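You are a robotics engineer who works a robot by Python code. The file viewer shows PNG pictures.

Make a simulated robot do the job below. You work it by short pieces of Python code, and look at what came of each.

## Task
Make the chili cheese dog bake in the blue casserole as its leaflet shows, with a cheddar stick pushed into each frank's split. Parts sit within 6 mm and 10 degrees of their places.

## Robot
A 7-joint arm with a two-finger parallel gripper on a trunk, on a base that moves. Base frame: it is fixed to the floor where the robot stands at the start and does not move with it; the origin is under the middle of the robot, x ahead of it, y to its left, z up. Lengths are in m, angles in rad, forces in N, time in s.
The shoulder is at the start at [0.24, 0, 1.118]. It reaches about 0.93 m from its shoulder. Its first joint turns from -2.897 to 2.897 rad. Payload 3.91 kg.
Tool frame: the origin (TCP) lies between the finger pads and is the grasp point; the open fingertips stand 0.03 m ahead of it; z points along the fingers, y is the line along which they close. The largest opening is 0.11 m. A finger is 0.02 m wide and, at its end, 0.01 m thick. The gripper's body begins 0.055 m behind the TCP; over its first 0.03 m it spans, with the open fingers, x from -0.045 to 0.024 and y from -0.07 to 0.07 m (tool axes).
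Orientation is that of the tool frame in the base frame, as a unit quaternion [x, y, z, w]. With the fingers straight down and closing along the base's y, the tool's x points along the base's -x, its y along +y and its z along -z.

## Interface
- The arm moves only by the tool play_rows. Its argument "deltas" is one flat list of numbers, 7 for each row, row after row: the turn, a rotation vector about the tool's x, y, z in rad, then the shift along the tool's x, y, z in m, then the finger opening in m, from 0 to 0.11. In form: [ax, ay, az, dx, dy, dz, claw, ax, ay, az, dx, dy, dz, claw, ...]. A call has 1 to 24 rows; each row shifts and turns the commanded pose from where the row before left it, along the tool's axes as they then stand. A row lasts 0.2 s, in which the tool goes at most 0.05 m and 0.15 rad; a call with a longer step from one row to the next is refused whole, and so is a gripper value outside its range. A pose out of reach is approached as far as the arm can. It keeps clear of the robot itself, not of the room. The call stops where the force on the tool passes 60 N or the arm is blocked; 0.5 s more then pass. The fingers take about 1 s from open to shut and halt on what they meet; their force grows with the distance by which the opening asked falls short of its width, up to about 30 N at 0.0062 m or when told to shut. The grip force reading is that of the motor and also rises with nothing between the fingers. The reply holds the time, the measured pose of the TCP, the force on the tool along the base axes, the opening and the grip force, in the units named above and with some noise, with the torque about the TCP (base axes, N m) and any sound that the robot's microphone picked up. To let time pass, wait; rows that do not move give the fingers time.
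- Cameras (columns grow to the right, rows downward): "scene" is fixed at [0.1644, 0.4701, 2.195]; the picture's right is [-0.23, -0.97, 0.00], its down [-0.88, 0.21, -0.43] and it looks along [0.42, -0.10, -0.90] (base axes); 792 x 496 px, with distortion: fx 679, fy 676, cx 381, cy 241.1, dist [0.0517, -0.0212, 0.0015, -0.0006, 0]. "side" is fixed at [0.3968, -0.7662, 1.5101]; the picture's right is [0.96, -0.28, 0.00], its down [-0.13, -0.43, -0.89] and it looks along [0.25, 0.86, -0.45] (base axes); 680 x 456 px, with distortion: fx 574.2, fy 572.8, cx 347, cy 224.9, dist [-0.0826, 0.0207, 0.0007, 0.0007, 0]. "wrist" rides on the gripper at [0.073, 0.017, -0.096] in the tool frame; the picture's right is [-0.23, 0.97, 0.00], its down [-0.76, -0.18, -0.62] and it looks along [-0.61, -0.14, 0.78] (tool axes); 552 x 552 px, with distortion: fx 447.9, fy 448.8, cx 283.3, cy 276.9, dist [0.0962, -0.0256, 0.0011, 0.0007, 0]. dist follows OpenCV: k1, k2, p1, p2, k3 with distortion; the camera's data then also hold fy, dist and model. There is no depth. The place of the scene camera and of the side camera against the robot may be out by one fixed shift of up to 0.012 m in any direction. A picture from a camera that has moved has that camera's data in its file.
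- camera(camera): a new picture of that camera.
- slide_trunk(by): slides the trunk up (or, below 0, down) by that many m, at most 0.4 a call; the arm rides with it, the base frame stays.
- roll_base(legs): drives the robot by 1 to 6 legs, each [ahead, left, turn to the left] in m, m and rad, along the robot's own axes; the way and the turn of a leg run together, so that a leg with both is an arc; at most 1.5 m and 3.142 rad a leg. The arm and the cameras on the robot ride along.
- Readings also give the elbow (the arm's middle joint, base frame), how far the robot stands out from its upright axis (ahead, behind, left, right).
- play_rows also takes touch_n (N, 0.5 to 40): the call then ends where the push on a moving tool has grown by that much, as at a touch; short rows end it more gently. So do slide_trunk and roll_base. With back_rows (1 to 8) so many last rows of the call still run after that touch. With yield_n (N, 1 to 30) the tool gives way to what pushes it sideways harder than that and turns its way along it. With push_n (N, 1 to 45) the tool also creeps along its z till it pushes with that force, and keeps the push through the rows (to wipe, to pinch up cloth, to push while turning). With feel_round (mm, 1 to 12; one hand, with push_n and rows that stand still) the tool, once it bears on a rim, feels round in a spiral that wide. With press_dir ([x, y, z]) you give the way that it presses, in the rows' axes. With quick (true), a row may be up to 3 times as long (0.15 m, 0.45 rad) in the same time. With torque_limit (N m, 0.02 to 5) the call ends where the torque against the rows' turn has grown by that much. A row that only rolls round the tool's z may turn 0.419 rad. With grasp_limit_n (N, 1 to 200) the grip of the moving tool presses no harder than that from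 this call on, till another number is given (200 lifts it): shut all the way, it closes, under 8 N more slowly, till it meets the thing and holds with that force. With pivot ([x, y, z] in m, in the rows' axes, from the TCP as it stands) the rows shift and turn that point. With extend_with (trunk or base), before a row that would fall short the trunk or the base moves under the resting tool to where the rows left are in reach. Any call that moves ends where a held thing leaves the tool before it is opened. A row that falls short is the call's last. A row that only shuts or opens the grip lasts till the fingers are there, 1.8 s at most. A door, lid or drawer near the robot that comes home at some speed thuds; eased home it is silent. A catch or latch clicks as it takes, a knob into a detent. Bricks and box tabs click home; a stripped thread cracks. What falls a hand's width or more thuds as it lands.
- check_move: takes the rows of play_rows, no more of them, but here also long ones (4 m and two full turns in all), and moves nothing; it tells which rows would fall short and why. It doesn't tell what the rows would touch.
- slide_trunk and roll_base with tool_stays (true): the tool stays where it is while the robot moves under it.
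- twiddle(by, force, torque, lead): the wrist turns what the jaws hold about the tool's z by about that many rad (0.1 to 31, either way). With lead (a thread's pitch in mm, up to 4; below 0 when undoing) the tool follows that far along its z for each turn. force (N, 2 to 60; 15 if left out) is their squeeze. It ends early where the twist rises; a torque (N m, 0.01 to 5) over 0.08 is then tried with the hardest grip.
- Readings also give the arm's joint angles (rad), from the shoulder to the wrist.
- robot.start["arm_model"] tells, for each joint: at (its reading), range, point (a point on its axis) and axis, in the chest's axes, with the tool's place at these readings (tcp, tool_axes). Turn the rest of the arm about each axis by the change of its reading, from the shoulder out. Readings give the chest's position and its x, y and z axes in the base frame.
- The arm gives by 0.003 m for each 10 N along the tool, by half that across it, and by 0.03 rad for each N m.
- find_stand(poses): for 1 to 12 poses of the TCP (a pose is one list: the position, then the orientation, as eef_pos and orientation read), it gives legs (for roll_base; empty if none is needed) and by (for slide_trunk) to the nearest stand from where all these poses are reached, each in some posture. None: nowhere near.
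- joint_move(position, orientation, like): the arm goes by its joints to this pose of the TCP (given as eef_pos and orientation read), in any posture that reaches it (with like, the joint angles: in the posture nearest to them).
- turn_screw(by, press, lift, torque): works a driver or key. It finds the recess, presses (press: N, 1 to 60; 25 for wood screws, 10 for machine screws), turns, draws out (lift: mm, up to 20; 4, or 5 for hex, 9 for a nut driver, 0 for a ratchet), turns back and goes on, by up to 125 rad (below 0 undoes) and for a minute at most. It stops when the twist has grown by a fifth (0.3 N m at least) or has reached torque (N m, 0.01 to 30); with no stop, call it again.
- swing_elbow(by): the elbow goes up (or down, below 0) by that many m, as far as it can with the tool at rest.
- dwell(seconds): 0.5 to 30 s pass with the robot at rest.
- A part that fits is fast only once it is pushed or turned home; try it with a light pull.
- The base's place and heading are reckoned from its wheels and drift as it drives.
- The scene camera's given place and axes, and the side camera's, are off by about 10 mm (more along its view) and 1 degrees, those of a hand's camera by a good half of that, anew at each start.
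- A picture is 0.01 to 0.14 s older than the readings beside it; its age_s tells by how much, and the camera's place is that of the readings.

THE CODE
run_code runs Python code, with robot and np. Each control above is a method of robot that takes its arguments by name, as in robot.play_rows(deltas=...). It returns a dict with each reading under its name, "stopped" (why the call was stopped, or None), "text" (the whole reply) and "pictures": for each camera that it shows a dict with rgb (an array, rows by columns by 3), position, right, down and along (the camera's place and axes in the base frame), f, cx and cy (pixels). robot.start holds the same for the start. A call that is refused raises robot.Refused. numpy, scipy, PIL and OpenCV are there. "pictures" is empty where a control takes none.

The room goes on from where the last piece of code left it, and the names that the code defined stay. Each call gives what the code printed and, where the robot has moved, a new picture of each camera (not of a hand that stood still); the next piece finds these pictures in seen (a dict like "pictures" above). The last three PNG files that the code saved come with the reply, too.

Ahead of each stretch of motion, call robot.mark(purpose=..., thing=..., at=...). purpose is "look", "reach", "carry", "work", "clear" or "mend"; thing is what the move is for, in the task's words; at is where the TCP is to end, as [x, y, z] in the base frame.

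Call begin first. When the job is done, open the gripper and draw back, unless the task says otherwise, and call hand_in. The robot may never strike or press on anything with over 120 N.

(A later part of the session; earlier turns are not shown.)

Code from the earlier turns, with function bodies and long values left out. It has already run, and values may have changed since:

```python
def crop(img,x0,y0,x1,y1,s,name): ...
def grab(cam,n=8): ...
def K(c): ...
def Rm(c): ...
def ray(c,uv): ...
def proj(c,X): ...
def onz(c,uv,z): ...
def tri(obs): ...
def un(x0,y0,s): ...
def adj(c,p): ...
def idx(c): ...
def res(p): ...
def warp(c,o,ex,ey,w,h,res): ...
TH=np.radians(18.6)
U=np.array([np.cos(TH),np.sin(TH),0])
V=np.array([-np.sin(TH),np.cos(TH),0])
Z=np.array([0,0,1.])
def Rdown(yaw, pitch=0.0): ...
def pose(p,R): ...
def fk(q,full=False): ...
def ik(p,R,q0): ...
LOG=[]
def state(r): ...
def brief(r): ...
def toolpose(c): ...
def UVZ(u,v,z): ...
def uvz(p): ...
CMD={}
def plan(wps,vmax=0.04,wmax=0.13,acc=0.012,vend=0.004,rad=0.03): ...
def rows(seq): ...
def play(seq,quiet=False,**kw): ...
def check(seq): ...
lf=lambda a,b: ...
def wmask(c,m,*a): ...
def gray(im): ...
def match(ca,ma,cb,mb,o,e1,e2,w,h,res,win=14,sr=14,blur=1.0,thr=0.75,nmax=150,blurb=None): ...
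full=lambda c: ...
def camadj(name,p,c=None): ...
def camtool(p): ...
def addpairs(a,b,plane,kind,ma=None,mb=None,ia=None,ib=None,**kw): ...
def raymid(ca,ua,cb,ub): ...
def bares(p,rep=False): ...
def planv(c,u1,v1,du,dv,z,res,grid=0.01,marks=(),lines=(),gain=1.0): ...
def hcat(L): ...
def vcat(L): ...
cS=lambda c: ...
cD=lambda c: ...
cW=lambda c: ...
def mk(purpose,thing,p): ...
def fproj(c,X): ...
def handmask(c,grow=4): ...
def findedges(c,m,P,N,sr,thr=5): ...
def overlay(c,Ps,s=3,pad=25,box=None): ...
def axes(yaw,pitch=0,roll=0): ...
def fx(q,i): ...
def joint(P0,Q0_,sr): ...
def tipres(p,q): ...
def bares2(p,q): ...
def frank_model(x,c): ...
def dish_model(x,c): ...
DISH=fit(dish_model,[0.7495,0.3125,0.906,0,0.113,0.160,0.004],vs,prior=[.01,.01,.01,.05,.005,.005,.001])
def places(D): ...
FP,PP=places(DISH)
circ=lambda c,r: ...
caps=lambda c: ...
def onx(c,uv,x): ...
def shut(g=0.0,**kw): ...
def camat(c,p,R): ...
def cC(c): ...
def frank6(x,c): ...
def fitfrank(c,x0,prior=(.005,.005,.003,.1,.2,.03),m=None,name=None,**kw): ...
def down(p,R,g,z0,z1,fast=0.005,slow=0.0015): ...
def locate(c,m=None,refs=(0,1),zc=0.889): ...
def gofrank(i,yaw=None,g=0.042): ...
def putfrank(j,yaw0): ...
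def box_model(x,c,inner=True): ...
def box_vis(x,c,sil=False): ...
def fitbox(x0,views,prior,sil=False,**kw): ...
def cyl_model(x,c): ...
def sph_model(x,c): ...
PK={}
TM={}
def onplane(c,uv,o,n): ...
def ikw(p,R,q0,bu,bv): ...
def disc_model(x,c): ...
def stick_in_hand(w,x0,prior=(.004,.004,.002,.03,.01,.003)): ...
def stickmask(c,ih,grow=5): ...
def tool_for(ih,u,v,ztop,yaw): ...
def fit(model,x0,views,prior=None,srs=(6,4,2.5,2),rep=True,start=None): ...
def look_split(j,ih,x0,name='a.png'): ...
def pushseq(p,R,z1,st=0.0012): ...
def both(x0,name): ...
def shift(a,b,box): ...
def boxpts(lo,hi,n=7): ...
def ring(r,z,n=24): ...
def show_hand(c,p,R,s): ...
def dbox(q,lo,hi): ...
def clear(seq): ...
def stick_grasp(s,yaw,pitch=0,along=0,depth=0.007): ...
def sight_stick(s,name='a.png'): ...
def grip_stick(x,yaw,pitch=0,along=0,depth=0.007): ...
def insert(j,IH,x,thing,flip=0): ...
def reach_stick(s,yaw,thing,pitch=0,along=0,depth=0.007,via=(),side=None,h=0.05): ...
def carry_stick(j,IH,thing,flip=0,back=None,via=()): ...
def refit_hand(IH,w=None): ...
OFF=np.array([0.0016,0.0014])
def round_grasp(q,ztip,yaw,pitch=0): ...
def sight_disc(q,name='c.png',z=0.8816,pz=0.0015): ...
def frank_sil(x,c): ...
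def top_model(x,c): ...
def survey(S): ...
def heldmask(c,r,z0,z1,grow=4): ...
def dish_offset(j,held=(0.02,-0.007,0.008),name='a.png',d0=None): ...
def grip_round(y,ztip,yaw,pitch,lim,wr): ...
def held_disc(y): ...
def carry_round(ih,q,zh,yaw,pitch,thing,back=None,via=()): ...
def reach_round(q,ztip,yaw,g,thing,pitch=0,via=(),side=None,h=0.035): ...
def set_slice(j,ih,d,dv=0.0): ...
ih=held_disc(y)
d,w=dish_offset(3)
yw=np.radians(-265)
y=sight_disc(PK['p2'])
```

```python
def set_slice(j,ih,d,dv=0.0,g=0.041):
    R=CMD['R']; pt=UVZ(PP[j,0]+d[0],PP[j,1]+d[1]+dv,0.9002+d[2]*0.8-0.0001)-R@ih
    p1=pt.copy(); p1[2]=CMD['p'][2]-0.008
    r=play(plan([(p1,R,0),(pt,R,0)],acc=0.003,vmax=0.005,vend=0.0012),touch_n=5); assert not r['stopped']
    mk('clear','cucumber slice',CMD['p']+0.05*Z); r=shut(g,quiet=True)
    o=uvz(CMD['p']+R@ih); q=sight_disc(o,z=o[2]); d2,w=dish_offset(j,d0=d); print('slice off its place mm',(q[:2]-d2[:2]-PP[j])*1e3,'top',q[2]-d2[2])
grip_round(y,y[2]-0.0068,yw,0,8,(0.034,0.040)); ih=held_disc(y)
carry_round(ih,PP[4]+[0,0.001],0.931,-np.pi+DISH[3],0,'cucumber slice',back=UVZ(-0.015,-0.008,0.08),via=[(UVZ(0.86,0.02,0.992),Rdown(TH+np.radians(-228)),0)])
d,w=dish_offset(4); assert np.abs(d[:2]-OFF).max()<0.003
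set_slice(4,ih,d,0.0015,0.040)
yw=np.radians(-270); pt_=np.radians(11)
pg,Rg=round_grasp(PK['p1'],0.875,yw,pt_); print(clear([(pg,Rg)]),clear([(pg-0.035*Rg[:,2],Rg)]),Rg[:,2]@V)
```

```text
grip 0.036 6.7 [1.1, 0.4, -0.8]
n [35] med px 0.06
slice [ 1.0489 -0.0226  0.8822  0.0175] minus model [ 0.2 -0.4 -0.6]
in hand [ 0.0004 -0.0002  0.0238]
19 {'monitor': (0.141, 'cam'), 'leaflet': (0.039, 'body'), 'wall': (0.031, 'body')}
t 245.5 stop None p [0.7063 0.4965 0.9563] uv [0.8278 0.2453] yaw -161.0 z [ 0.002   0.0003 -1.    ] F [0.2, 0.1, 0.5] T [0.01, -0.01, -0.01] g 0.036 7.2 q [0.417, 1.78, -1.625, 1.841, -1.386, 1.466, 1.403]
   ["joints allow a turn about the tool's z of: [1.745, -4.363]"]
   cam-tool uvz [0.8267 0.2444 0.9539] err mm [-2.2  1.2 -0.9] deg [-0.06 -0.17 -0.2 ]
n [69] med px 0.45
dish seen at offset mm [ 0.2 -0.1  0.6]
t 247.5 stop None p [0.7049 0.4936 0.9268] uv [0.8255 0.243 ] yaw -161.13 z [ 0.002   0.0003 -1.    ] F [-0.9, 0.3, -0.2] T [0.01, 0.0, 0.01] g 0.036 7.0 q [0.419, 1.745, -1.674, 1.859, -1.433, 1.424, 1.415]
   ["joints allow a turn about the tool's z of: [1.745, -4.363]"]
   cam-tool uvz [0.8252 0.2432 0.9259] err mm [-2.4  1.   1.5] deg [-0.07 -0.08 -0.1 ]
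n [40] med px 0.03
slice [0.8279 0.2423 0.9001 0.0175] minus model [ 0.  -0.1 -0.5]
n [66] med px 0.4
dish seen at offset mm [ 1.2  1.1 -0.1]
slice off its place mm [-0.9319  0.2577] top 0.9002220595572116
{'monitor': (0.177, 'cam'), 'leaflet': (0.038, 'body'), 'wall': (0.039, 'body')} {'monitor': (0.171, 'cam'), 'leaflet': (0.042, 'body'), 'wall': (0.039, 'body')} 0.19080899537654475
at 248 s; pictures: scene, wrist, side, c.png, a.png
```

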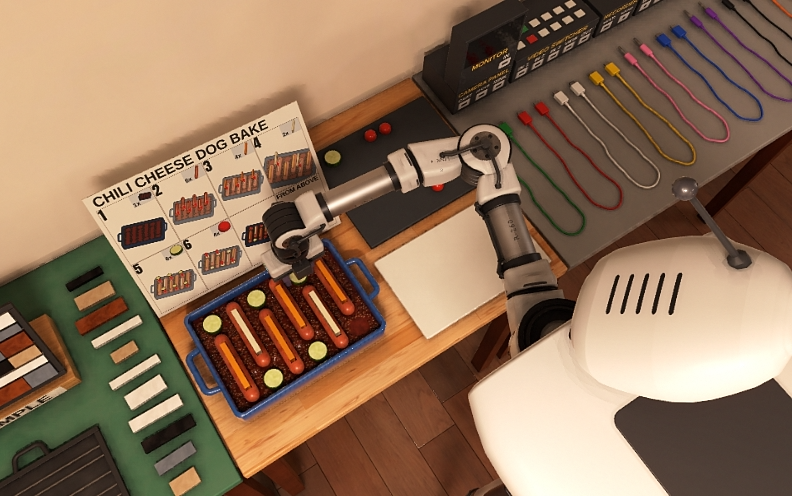

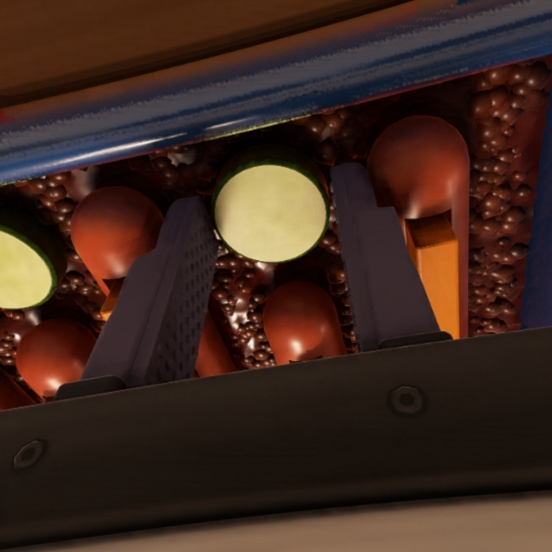

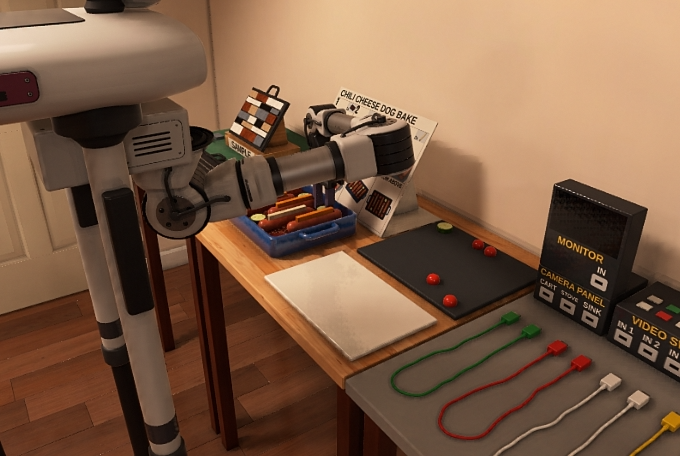

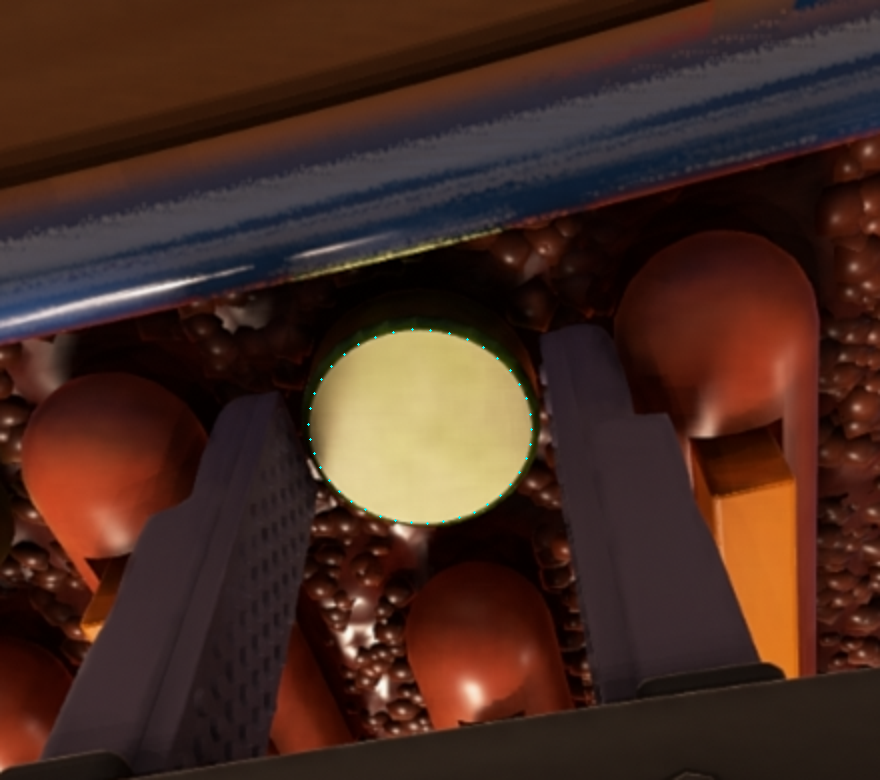

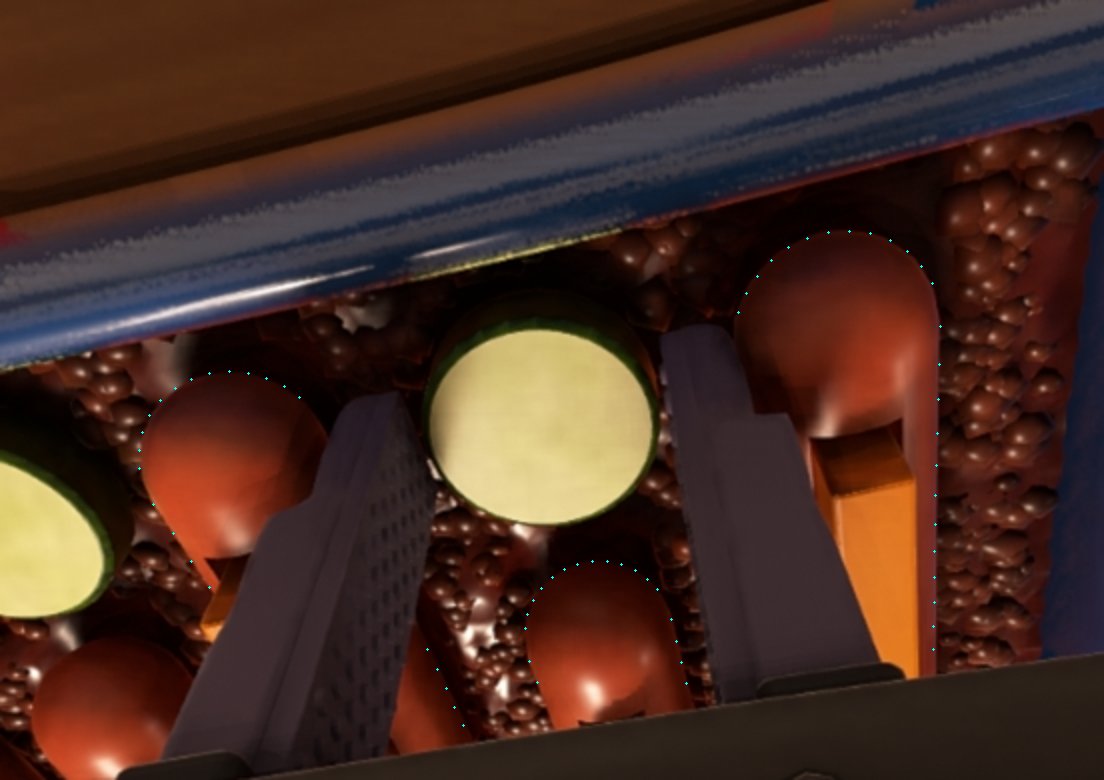

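```python
reach_round(PK['p1'],0.876,yw,0.05,'cucumber slice',pitch=pt_,via=[(UVZ(0.87,0.02,0.995),Rdown(TH+np.radians(-245),0.1),0.05)],side=-0.015*U-0.018*V)
y=sight_disc(PK['p1']); assert np.abs(y[:2]-PK['p1'][:2]).max()<0.004
grip_round(y,y[2]-0.0058,yw,pt_,8,(0.034,0.040)); ih=held_disc(y)
carry_round(ih,PP[5],0.931,-np.pi+DISH[3],pt_,'cucumber slice',back=UVZ(-0.015,-0.025,0.08),via=[(UVZ(0.86,0.02,0.992),Rdown(TH+np.radians(-230),pt_),0)])
d,w=dish_offset(5)
```

```text
20 {'monitor': (0.156, 'cam'), 'leaflet': (0.036, 'body'), 'wall': (0.039, 'body')}
t 252.6 stop None p [0.9769 0.3528 0.9406] uv [1.0384 0.0228] yaw 108.72 z [-0.0604  0.1756 -0.9826] F [0.8, 0.0, 0.3] T [0.04, -0.01, 0.0] g 0.0499 0.0 q [0.609, 1.7, -1.707, 1.154, -1.232, 1.408, 2.079]
   ["joints allow a turn about the tool's z of: [1.222, -5.061]"]
   cam-tool uvz [1.0393 0.0222 0.9401] err mm [-1.5  1.4  0.3] deg [-0.13 -0.01  0.04]
n [40] med px 0.05
slice [1.0409 0.0343 0.8823 0.0175] minus model [0.1 1.1 0.7]
grip 0.0359 7.8 [0.7, 0.6, 0.4]
n [33] med px 0.05
slice [1.041  0.0338 0.8824 0.0175] minus model [ 0.2 -0.5  0.1]
in hand [-0.0007 -0.0002  0.0241]
20 {'monitor': (0.155, 'cam'), 'leaflet': (0.036, 'body'), 'wall': (0.041, 'wrist')}
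t 259.7 stop None p [0.5775 0.3995 0.9545] uv [0.6748 0.1944] yaw -160.8 z [-0.1828 -0.0653 -0.981 ] F [-0.8, 1.2, 0.2] T [0.01, 0.0, 0.0] g 0.0359 7.6 q [0.613, 1.749, -1.545, 2.267, -1.222, 1.466, 1.621]
   ["joints allow a turn about the tool's z of: [1.571, -4.712]"]
   cam-tool uvz [0.6744 0.1933 0.9537] err mm [-2.5  0.3 -0.9] deg [-0.11  0.25  0.15]
n [30] med px 0.36
dish seen at offset mm [0.3 1.6 0.7]
at 260 s; pictures: scene, wrist, side, c.png, a.png
```

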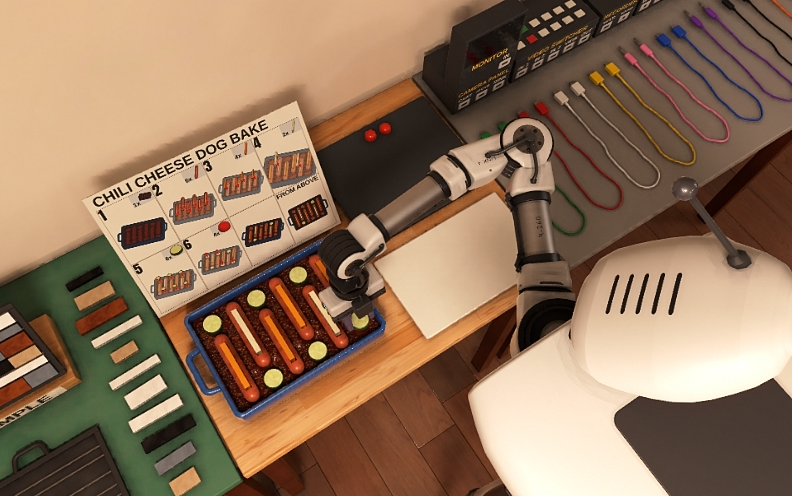

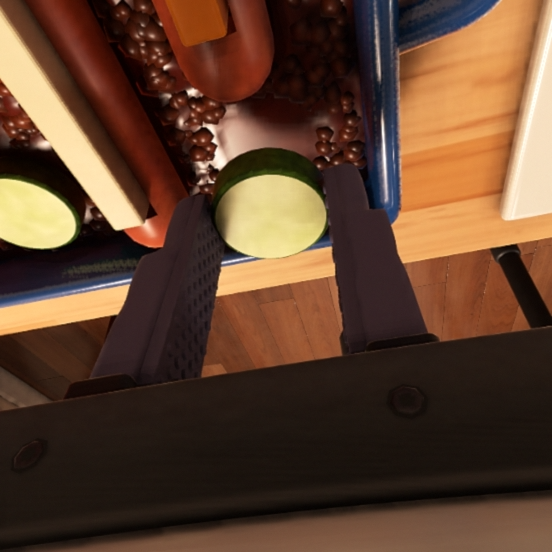

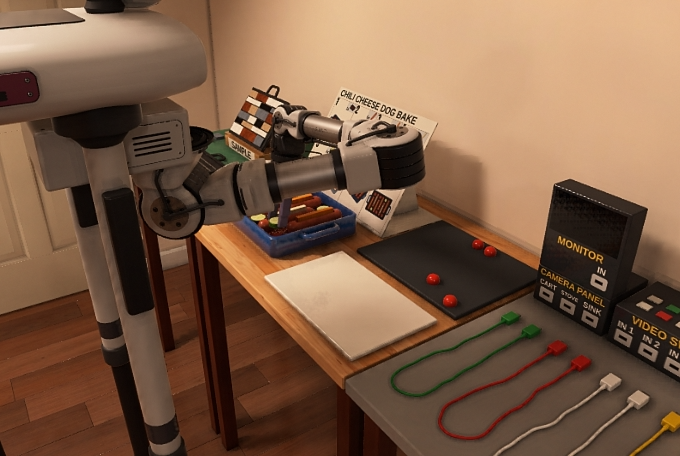

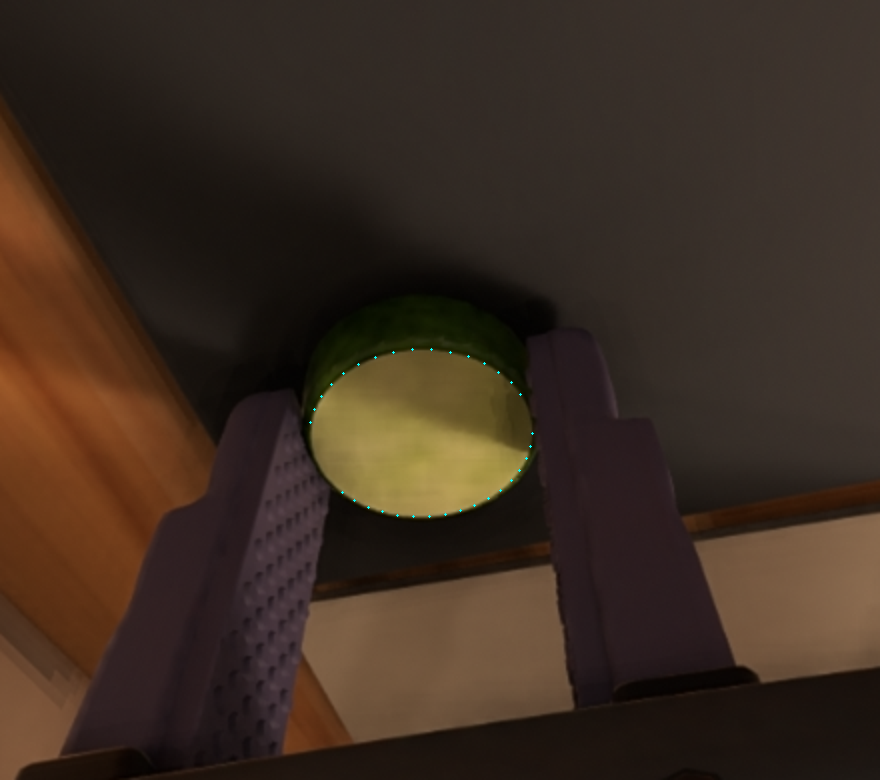

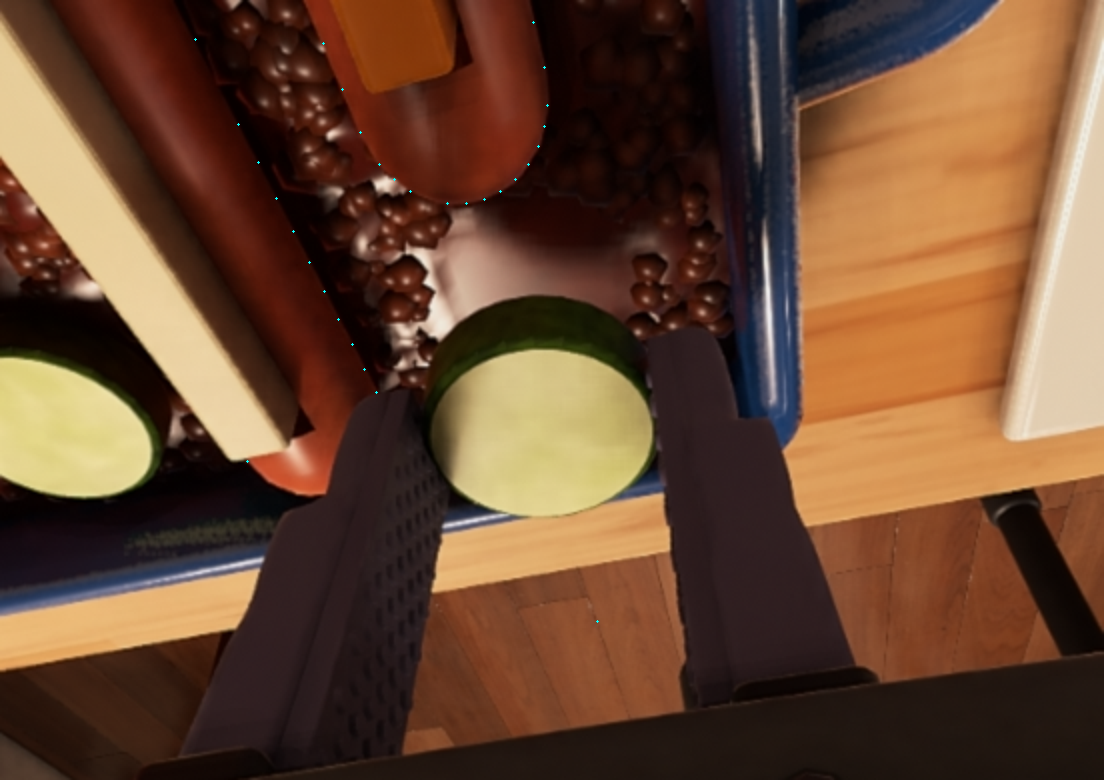

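```python
set_slice(5,ih,d,-0.0003)
TM['t3'][:2]=[0.8593,-0.1275]; TM['t4'][:2]=[0.834,-0.2043]
reach_round(TM['t3'],0.873,-np.pi,0.04,'cherry tomato')
def sight_tom(q,z=0.877,name='c.png',pz=0.002):
    w=grab('wrist',4); c=cC(w); y=fit(sph_model,[q[0],q[1],z,0.0133],[(c,handmask(w))],prior=[.005,.005,pz,.0002],srs=(14,9,5,3,2))
    print('tomato',y,'minus model',np.round((y[:3]-[q[0],q[1],z])*1e3,1)); overlay(c,[sph_model(y,c)[0][fit.E[0][0]]],s=4,box=(160,70,400,300)).save(name); return y,w
y,WT3=sight_tom(TM['t3'])
SY=grab('scene',12); DY=grab('side',12); crop(DY['rgb'].clip(0,255),420,230,510,315,10,'b.png')
FK3,TK3=survey(SY)
PS=[]
for j in range(6):
    q=fit(disc_model,[PP[j,0],PP[j,1],0.9002,0.0175],[(cS(SY),None)],prior=[.004,.004,1e-4,.001],rep=False,srs=(4,2)); PS.append(q); print('slice',j+1,np.round((q[:2]-PP[j])*1e3,1),q[3])
```

```text
t 261.6 stop None p [0.5758 0.3993 0.9257] uv [0.6731 0.1948] yaw -160.8 z [-0.1828 -0.0653 -0.981 ] F [0.3, 0.1, -0.8] T [0.02, 0.0, -0.02] g 0.0359 7.9 q [0.6, 1.719, -1.62, 2.276, -1.292, 1.426, 1.63]
   ["joints allow a turn about the tool's z of: [1.571, -4.712]"]
   cam-tool uvz [0.6733 0.1944 0.9238] err mm [-2.3  1.4 -0.4] deg [-0.06  0.2  -0.05]
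n [36] med px 0.05
slice [0.6702 0.193  0.9005 0.0175] minus model [-0.1 -0.1 -0.1]
n [26] med px 0.47
dish seen at offset mm [0.7 0.8 0.4]
slice off its place mm [-0.5198  0.5067] top 0.9001397256714803
16 {'monitor': (0.115, 'cam'), 'leaflet': (0.133, 'cam'), 'wall': (0.181, 'cam')}
t 265.9 stop None p [0.8527 0.1543 0.9396] uv [ 0.8574 -0.1257] yaw -161.25 z [-0.001  -0.0062 -1.    ] F [0.3, -0.5, 0.1] T [0.0, 0.01, 0.0] g 0.0411 0.0 q [1.229, 1.639, -1.557, 1.887, -1.504, 1.567, 0.654]
   ["joints allow a turn about the tool's z of: [2.269, -3.665]"]
   cam-tool uvz [ 0.8586 -0.1274  0.9383] err mm [-0.7  0.1  0.3] deg [-0.26  0.1   0.22]
n [36] med px 0.17
tomato [ 0.861  -0.1262  0.8769  0.0133] minus model [ 1.7  1.3 -0.1]
1 frank off mm [0.3 1. ] deg 0.2 | stick off [-0.7  1.4] 0.4
2 frank off mm [-0.6  0. ] deg 0.2 | stick off [-0.6  0.4] 0.9
3 frank off mm [0. 1.] deg -0.1 | stick off [0.6 1.8] 0.1
4 frank off mm [-0.6 -0.5] deg 0.5 | stick off [-2.5  0.5] 0.6
5 frank off mm [-2.9 -0.1] deg 0.2 | stick off [-1.3 -0.4] 0.6
6 frank off mm [-0.1  2.6] deg 0.5 | stick off [-0.4  2.9] 0.6
slice 1 [0.5 0.1] 0.017611964321801926
slice 2 [-0.2  0.9] 0.01762802832538873
slice 3 [ 0.5 -0.8] 0.01758390037642835
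slice 4 [ 0.4 -0.3] 0.017661099608533532
slice 5 [-0.6  0.2] 0.017562936759802975
slice 6 [-0.5  0.5] 0.017582560689781566
at 266 s; pictures: scene, wrist, side, a.png, c.png, b.png
```

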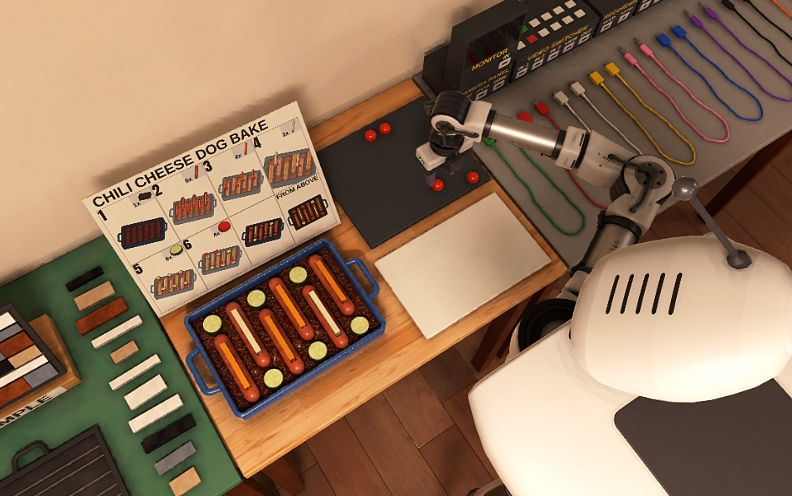

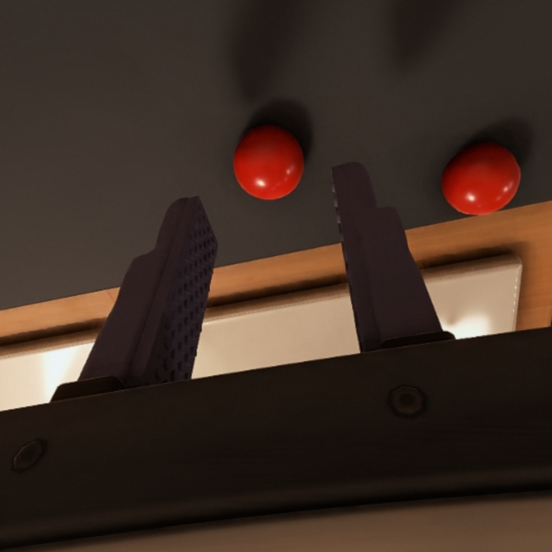

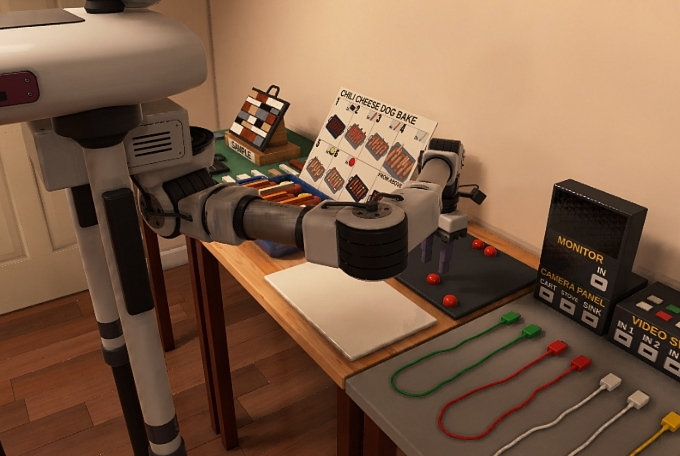

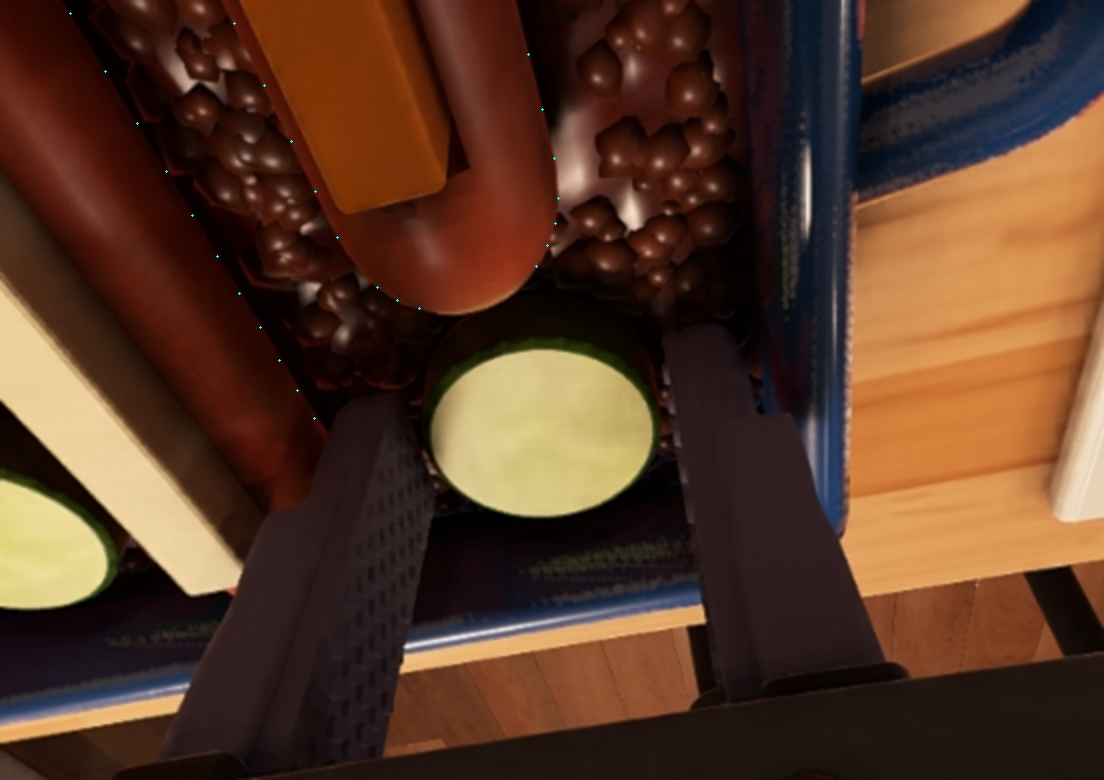

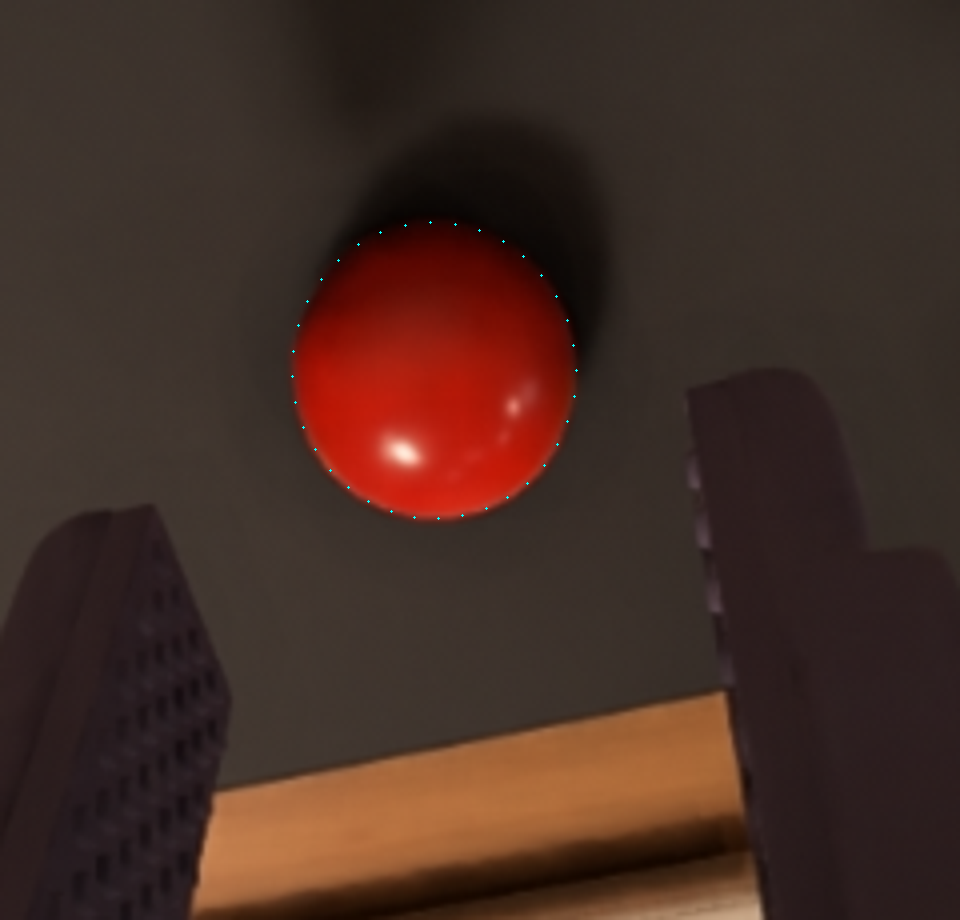

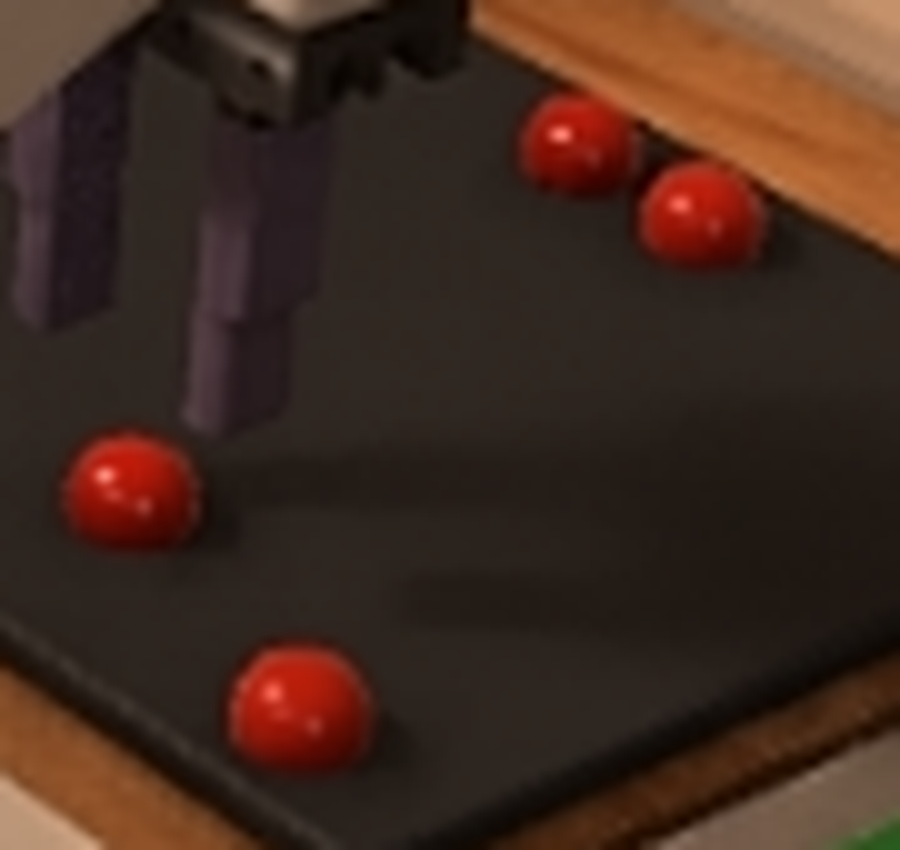

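```python
HT=(0.0155,-0.004,0.016)
def held_tom(y):
    q,w=sight_tom(y,y[2]); ih=CMD['R'].T@(UVZ(*q[:3])-CMD['p']); print('in hand',ih); return ih
grip_round(y,y[2]-0.0042,-np.pi,0,5,(0.023,0.029)); ih=held_tom(y)
carry_round(ih,PS[0][:2],0.931,-np.pi+DISH[3],0,'cherry tomato',via=[(UVZ(0.815,0.12,0.992),Rdown(TH-np.pi),0)])
d,w=dish_offset(0,held=HT)
c=cC(w); q=fit(disc_model,np.r_[PS[0][:3]+d,0.0175],[(c,handmask(w)&heldmask(c,*HT,grow=1))],prior=[.003,.003,.0003,.0001]); print('slice seen',(q[:3]-PS[0][:3])*1e3)
```

```text
grip 0.0262 6.9 [-0.3, 0.5, 0.2]
n [26] med px 0.14
tomato [ 0.8619 -0.1265  0.8771  0.0133] minus model [ 0.9 -0.3  0.3]
in hand [0.0009 0.0003 0.0255]
21 {'monitor': (0.115, 'cam'), 'leaflet': (0.069, 'cam'), 'wall': (0.179, 'cam')}
t 273.9 stop None p [0.6432 0.6775 0.9559] uv [0.8257 0.437 ] yaw -160.66 z [-0.0029 -0.0066 -1.    ] F [-0.7, -0.4, -0.5] T [0.01, 0.01, 0.02] g 0.0262 6.6 q [-0.112, 1.721, -1.641, 1.349, -1.408, 1.539, 1.44]
   ["joints allow a turn about the tool's z of: [1.571, -4.363]"]
   cam-tool uvz [0.825  0.4345 0.9559] err mm [-2.3 -0.3 -0.6] deg [-0.14  0.05  0.17]
n [46] med px 0.19
dish seen at offset mm [1.  1.1 1.4]
n [20] med px 0.04
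slice seen [0.8601 1.1189 1.3512]
at 274 s; pictures: scene, wrist, side, c.png, a.png
```

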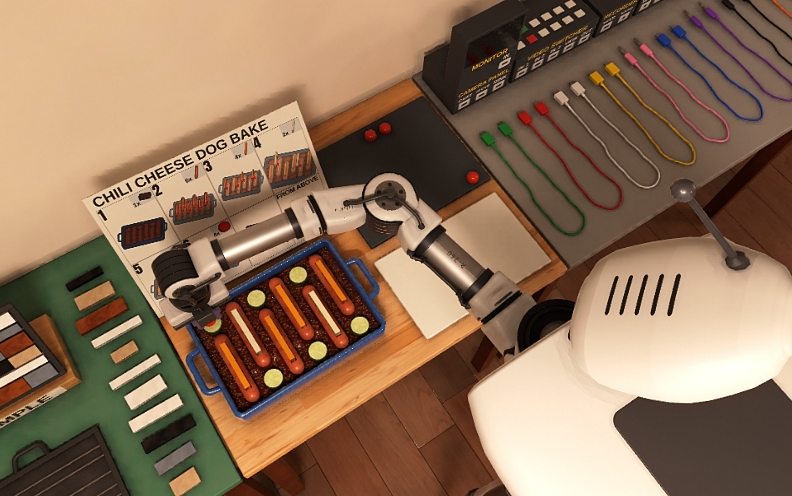

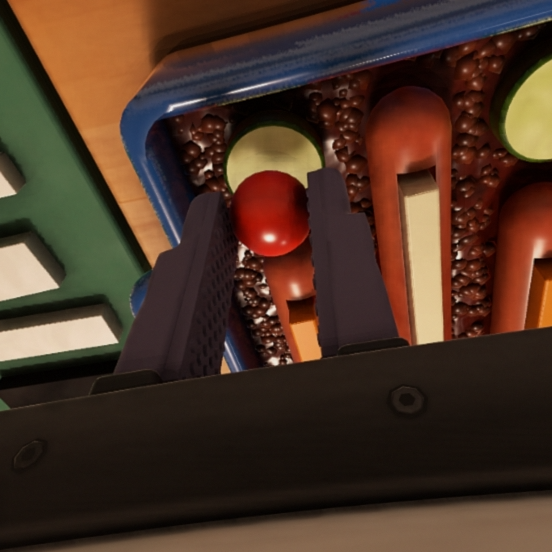

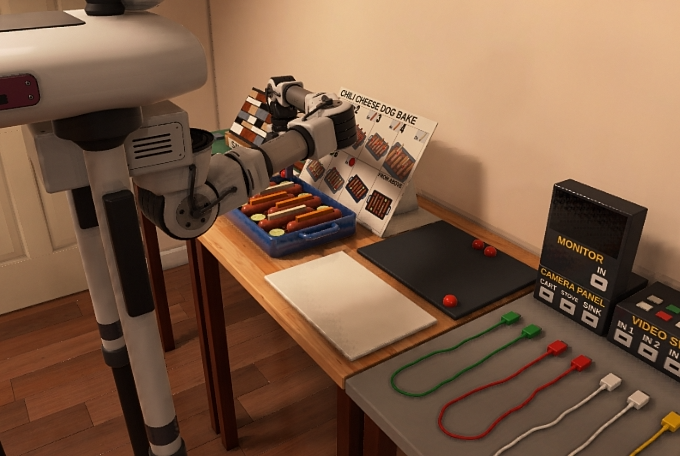

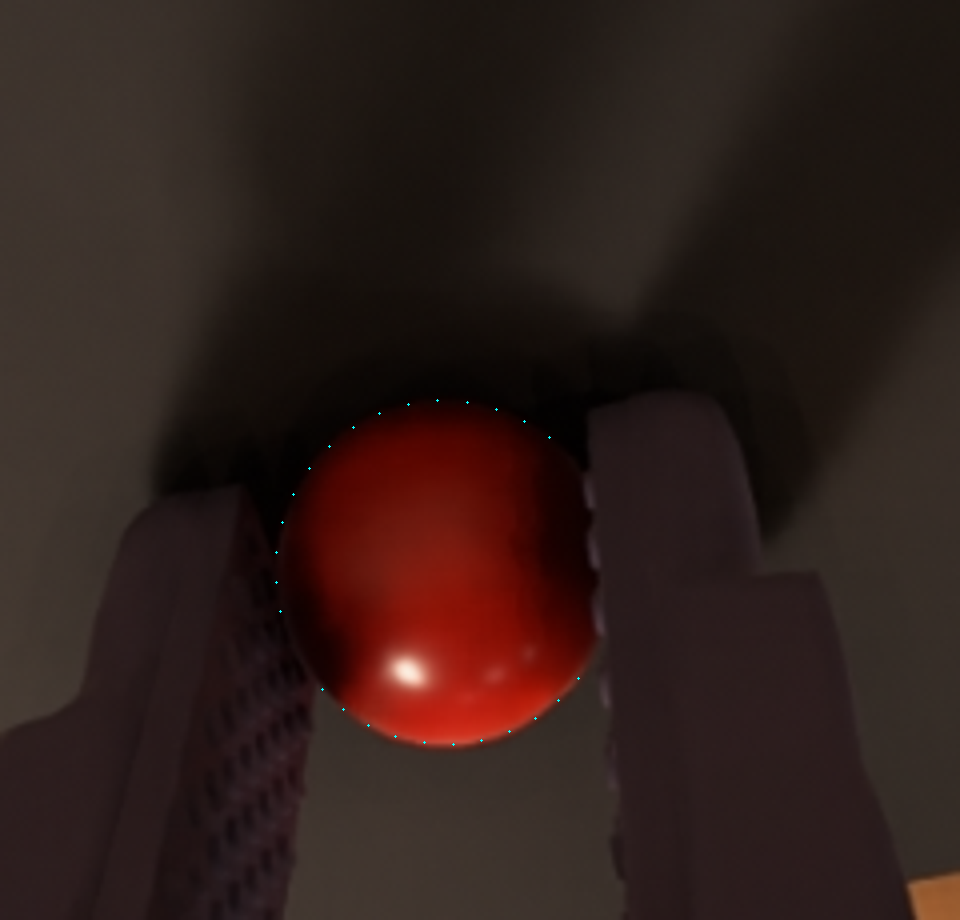

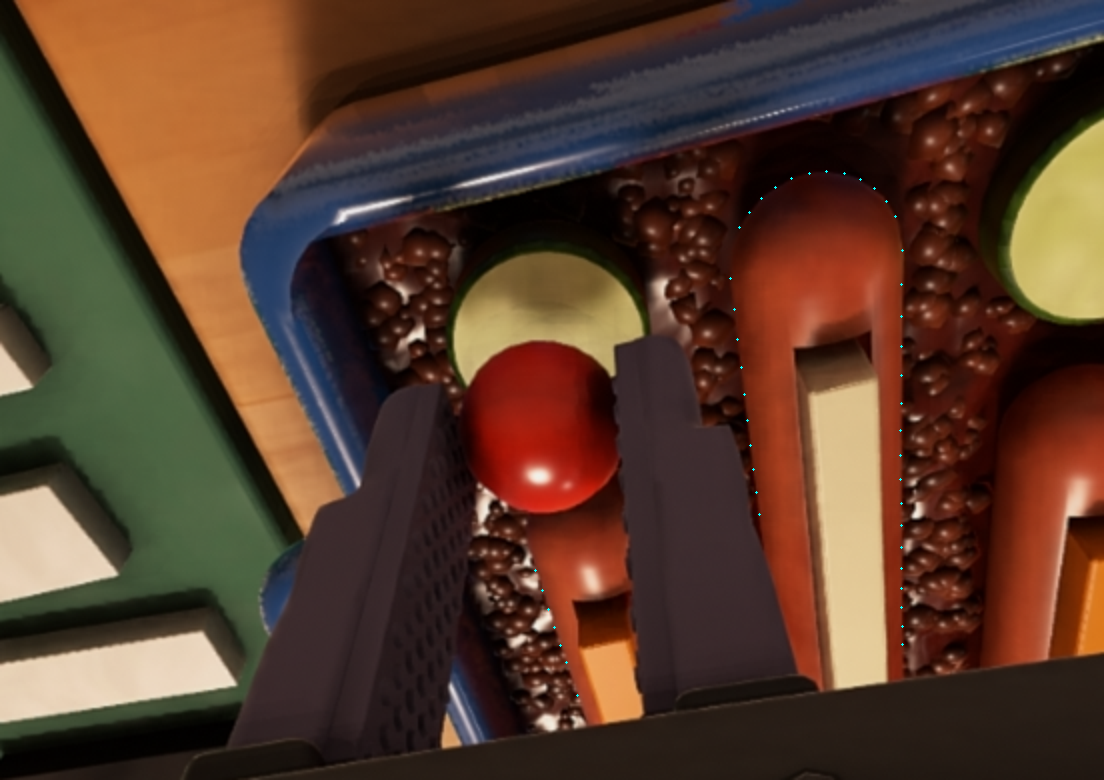

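```python
R=CMD['R']; tg=(PS[0][:2]+PP[0])/2+d[:2]; pt=UVZ(*tg,0.9)-R@ih
r=play(down(pt,R,0,0.938,0.929,fast=0.004,slow=0.0009),touch_n=2.0)
zt=(LOG[-1][1][0][2]+r['eef_pos'][2]-0.001)/2; print('touch at',zt)
assert r['stopped']
CMD['p']=np.r_[pt[:2],zt+0.0005]; CMD['R']=R
mk('clear','cherry tomato',CMD['p']+0.05*Z)
r=shut(0.035)
q,w=sight_tom(tg,z=CMD['p'][2]-ih[2]); d2,w=dish_offset(0,held=HT,d0=d); print('tomato off its place mm',(q[:2]-d2[:2]-PP[0])*1e3,'centre z',q[2]-d2[2])
```

```text
t 276.8 stop stopped in row 12: the force on the tool changed by as much as was asked; the commanded pose now lies on the row's line, as far along as the tool got p [0.6419 0.6751 0.9326] uv [0.8237 0.4351] yaw -160.66 z [-0.0013 -0.0043 -1.    ] F [-0.1, 0.9, 1.1] T [-0.02, 0.0, -0.03] g 0.0262 6.6 q [-0.11, 1.693, -1.665, 1.36, -1.431, 1.508, 1.449]
   ["joints allow a turn about the tool's z of: [1.571, -4.363]", "stopped in row 12: the force on the tool changed by as much as was asked; the commanded pose now lies on the row's line, as far along as the tool got"]
   cam-tool uvz [0.8231 0.4349 0.9324] err mm [-3.4  0.5  3.4] deg [-0.06  0.1   0.27]
touch at 0.9320048319751064
t 277.6 stop None p [0.6419 0.6751 0.9326] uv [0.8237 0.4351] yaw -160.66 z [-0.0013 -0.0043 -1.    ] F [-0.2, 0.4, 0.4] T [-0.03, -0.02, 0.06] g 0.0348 0.0 q [-0.11, 1.693, -1.665, 1.36, -1.431, 1.508, 1.449]
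   ['mean force: [-0.16, -0.1, 0.38]', "joints allow a turn about the tool's z of: [1.571, -4.363]"]
   cam-tool uvz [0.8231 0.4349 0.9324] err mm [-3.4  0.5 -0.1] deg [-0.07  0.1   0.27]
n [35] med px 0.34
tomato [0.8276 0.434  0.9072 0.0133] minus model [ 0.2 -0.1  0.2]
n [39] med px 0.22
dish seen at offset mm [1.2 1.2 0.4]
tomato off its place mm [ 0.2901 -0.1125] centre z 0.9067487040138227
at 278 s; pictures: scene, wrist, side, c.png, a.png
```

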